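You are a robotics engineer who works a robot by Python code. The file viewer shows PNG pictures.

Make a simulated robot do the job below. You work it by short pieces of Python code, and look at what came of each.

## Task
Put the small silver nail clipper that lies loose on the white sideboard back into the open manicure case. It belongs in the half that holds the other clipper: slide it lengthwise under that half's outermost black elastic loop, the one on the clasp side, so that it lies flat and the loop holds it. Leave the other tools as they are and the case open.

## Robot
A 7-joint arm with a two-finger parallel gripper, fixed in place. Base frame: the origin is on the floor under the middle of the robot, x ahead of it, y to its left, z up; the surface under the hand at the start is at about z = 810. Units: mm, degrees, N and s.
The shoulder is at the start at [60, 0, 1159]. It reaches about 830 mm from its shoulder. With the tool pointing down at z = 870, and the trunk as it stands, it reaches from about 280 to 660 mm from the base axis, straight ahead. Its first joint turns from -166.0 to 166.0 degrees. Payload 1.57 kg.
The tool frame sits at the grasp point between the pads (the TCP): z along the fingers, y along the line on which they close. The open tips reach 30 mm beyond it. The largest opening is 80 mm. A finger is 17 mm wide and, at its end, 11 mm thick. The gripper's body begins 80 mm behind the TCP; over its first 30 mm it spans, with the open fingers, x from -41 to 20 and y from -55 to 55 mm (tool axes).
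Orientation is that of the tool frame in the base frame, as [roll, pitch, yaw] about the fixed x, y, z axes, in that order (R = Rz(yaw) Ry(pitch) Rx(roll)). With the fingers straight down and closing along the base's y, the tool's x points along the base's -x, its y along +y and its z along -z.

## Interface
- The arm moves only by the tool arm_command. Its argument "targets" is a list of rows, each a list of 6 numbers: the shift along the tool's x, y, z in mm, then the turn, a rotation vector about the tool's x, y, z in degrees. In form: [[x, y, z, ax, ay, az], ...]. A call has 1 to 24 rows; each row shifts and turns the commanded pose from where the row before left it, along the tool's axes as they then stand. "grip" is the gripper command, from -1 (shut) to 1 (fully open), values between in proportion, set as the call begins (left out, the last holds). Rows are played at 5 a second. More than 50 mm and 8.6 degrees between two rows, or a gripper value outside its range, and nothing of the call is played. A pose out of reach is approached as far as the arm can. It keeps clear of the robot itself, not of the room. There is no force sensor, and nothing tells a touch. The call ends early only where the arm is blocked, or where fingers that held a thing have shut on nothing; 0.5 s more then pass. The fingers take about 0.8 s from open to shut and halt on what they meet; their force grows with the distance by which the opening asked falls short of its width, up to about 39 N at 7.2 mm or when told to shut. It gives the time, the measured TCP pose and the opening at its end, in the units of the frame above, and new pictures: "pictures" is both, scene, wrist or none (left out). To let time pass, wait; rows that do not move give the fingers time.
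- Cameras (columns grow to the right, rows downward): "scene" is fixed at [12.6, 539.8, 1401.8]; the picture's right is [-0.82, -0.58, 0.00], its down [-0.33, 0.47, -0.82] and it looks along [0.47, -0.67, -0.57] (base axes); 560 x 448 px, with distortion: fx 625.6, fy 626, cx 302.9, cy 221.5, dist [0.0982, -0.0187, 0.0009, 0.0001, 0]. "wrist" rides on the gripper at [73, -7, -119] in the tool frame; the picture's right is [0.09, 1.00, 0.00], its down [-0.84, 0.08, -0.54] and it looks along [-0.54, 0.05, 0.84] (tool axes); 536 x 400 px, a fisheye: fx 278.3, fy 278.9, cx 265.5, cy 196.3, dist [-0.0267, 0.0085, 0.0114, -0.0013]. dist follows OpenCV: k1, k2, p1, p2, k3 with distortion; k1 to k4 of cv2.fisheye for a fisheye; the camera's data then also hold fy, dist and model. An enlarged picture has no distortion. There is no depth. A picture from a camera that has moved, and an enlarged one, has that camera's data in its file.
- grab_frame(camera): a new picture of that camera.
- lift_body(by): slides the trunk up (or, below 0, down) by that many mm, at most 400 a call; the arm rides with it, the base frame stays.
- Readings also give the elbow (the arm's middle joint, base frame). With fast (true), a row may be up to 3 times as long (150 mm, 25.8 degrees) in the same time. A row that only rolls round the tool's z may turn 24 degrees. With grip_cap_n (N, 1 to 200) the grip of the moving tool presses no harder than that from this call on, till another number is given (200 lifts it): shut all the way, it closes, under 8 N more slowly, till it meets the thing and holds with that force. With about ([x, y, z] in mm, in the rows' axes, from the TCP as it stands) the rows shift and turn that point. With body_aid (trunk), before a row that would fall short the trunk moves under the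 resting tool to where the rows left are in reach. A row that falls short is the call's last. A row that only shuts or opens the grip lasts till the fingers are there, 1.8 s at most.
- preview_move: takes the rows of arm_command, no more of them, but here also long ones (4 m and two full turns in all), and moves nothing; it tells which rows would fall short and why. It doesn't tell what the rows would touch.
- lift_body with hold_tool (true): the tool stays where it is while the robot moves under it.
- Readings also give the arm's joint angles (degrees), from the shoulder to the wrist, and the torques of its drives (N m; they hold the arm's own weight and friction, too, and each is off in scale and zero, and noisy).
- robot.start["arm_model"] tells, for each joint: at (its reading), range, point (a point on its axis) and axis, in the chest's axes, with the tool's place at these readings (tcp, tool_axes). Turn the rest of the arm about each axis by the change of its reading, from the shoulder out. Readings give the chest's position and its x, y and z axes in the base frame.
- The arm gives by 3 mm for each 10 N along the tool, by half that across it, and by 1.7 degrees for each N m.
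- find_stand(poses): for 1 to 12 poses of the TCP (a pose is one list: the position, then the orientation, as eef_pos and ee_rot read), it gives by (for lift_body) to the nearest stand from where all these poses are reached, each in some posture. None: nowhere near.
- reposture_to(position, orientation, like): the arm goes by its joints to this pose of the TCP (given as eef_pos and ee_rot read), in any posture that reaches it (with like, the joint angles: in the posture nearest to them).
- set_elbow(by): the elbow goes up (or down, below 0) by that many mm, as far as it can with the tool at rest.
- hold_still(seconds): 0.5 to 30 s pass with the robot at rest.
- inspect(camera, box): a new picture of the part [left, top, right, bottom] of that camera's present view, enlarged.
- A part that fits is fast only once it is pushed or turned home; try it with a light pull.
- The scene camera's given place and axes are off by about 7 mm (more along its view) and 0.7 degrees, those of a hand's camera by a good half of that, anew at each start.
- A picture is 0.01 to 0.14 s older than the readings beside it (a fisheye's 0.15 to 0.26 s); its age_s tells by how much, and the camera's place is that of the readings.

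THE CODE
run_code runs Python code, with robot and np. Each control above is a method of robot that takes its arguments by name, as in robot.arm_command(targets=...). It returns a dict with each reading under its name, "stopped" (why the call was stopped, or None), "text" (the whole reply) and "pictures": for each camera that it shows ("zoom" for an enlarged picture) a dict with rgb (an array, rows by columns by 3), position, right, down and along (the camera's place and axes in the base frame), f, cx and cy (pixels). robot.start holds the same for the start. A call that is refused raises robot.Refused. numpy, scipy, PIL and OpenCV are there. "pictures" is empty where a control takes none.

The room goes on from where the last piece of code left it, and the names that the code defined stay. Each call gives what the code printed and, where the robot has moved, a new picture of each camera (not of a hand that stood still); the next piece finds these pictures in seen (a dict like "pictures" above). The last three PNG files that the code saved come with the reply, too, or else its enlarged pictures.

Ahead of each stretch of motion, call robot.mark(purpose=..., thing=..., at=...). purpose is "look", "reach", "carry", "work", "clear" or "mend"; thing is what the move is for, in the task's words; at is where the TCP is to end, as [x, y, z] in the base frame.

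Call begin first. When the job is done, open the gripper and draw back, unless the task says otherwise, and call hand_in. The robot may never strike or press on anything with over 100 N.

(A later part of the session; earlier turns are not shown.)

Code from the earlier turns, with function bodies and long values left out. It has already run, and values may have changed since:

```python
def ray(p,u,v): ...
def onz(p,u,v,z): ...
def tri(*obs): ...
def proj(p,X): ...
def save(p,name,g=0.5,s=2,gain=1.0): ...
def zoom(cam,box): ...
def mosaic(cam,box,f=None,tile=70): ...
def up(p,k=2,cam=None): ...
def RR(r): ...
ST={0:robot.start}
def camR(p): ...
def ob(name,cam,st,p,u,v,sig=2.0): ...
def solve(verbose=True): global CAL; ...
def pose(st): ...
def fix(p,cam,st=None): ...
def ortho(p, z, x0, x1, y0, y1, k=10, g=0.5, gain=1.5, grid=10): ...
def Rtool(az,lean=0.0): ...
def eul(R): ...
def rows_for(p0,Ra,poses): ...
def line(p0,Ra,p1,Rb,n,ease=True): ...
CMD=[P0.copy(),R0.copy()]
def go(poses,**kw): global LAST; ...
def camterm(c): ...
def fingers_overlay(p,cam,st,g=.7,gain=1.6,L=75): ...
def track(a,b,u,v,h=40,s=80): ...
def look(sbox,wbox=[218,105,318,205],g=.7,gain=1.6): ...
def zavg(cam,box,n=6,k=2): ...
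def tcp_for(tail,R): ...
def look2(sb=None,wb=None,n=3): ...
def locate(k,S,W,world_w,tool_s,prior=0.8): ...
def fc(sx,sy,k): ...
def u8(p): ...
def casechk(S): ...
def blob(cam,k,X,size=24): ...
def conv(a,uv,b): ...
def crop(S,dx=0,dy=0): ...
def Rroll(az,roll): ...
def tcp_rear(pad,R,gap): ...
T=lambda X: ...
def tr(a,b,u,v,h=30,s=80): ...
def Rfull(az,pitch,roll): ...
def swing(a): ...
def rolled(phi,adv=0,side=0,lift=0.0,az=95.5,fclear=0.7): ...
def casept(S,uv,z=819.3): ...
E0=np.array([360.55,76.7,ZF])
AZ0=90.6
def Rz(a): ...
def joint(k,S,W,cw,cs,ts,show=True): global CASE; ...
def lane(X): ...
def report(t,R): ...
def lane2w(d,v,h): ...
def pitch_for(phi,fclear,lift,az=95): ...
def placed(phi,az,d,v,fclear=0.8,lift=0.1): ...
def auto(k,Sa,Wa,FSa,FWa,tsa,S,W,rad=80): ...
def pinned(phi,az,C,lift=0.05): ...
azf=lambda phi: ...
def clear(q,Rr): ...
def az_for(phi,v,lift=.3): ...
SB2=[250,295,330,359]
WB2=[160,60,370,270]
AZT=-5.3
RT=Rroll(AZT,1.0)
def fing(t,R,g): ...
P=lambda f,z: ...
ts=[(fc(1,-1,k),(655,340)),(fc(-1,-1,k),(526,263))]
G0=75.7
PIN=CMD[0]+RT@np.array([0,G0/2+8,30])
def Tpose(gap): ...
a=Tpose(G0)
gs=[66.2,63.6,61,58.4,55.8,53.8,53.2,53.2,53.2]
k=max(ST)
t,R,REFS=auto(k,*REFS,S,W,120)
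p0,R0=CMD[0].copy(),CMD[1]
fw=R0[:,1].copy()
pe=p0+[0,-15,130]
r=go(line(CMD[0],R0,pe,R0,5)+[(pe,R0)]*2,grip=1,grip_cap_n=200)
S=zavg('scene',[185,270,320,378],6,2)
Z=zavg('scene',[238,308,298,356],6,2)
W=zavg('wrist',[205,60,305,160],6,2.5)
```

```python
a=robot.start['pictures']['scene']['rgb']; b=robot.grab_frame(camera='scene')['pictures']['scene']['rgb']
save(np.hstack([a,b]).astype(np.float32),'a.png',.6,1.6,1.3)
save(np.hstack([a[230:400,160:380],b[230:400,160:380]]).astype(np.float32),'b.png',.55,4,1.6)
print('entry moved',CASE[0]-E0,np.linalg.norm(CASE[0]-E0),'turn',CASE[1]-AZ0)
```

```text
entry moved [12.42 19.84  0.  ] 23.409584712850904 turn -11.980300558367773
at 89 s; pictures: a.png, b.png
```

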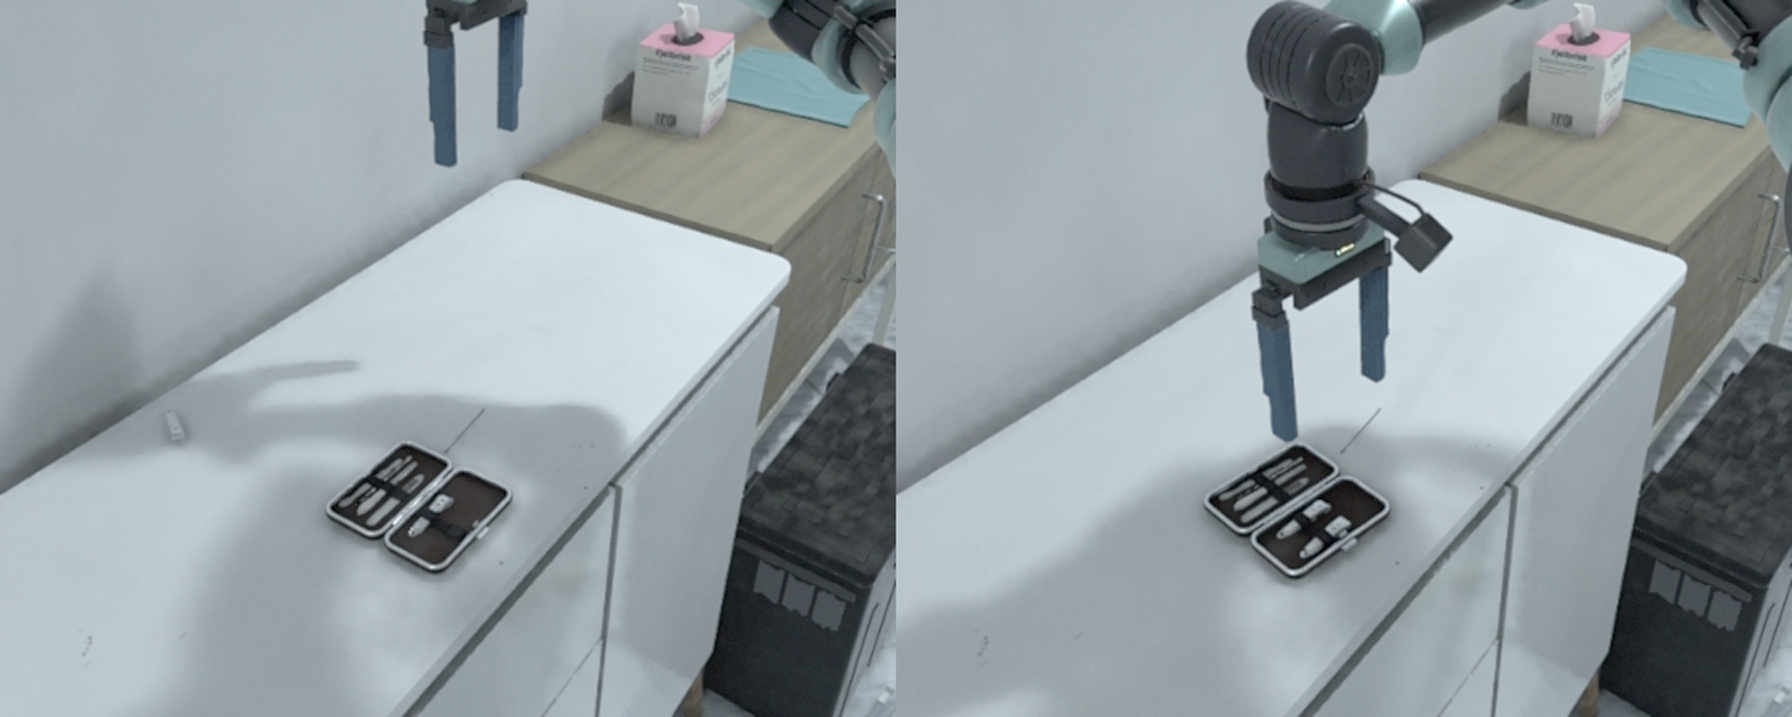

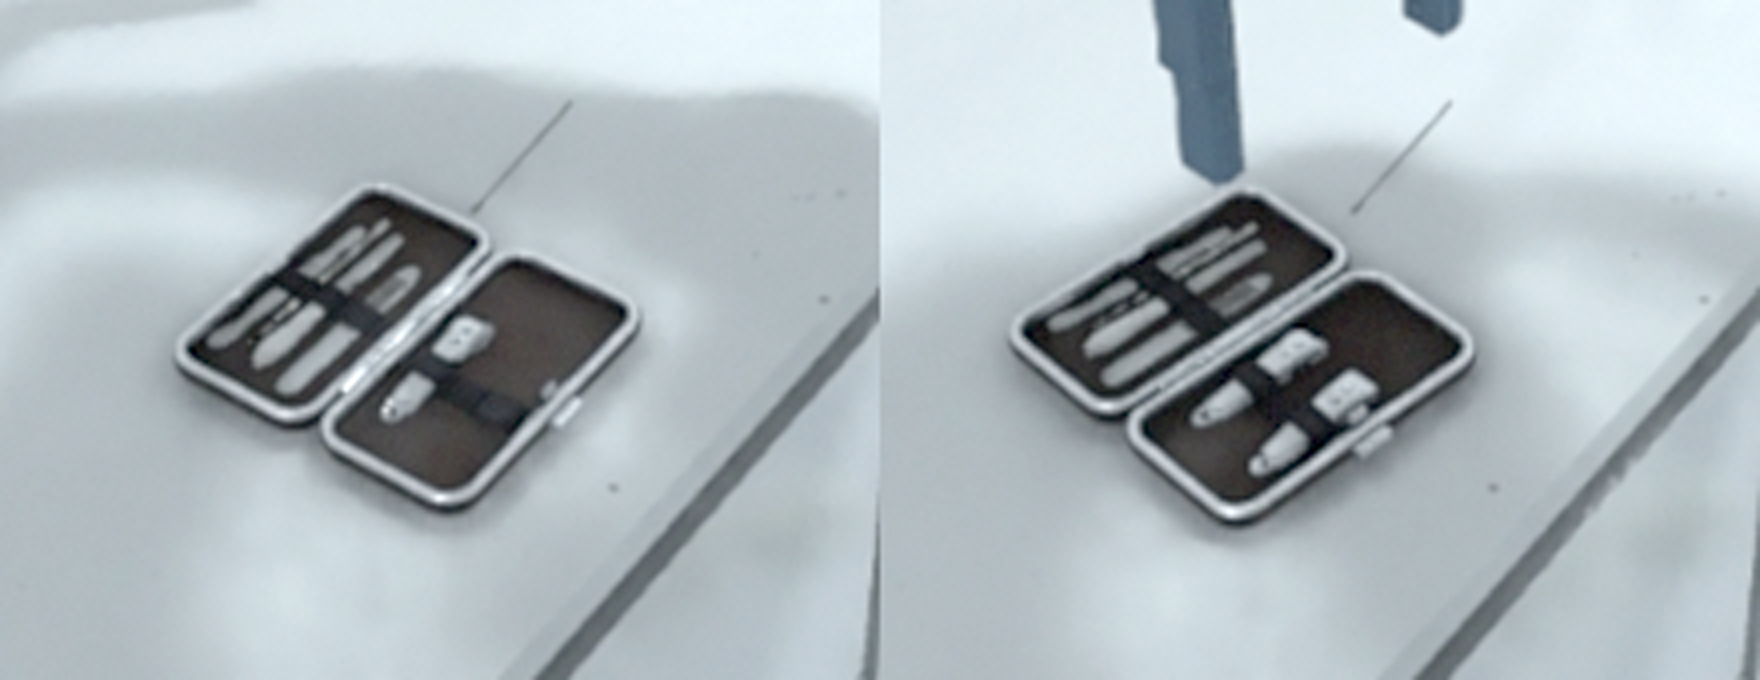

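Request:
hand_in()

```text
Handed in.
```

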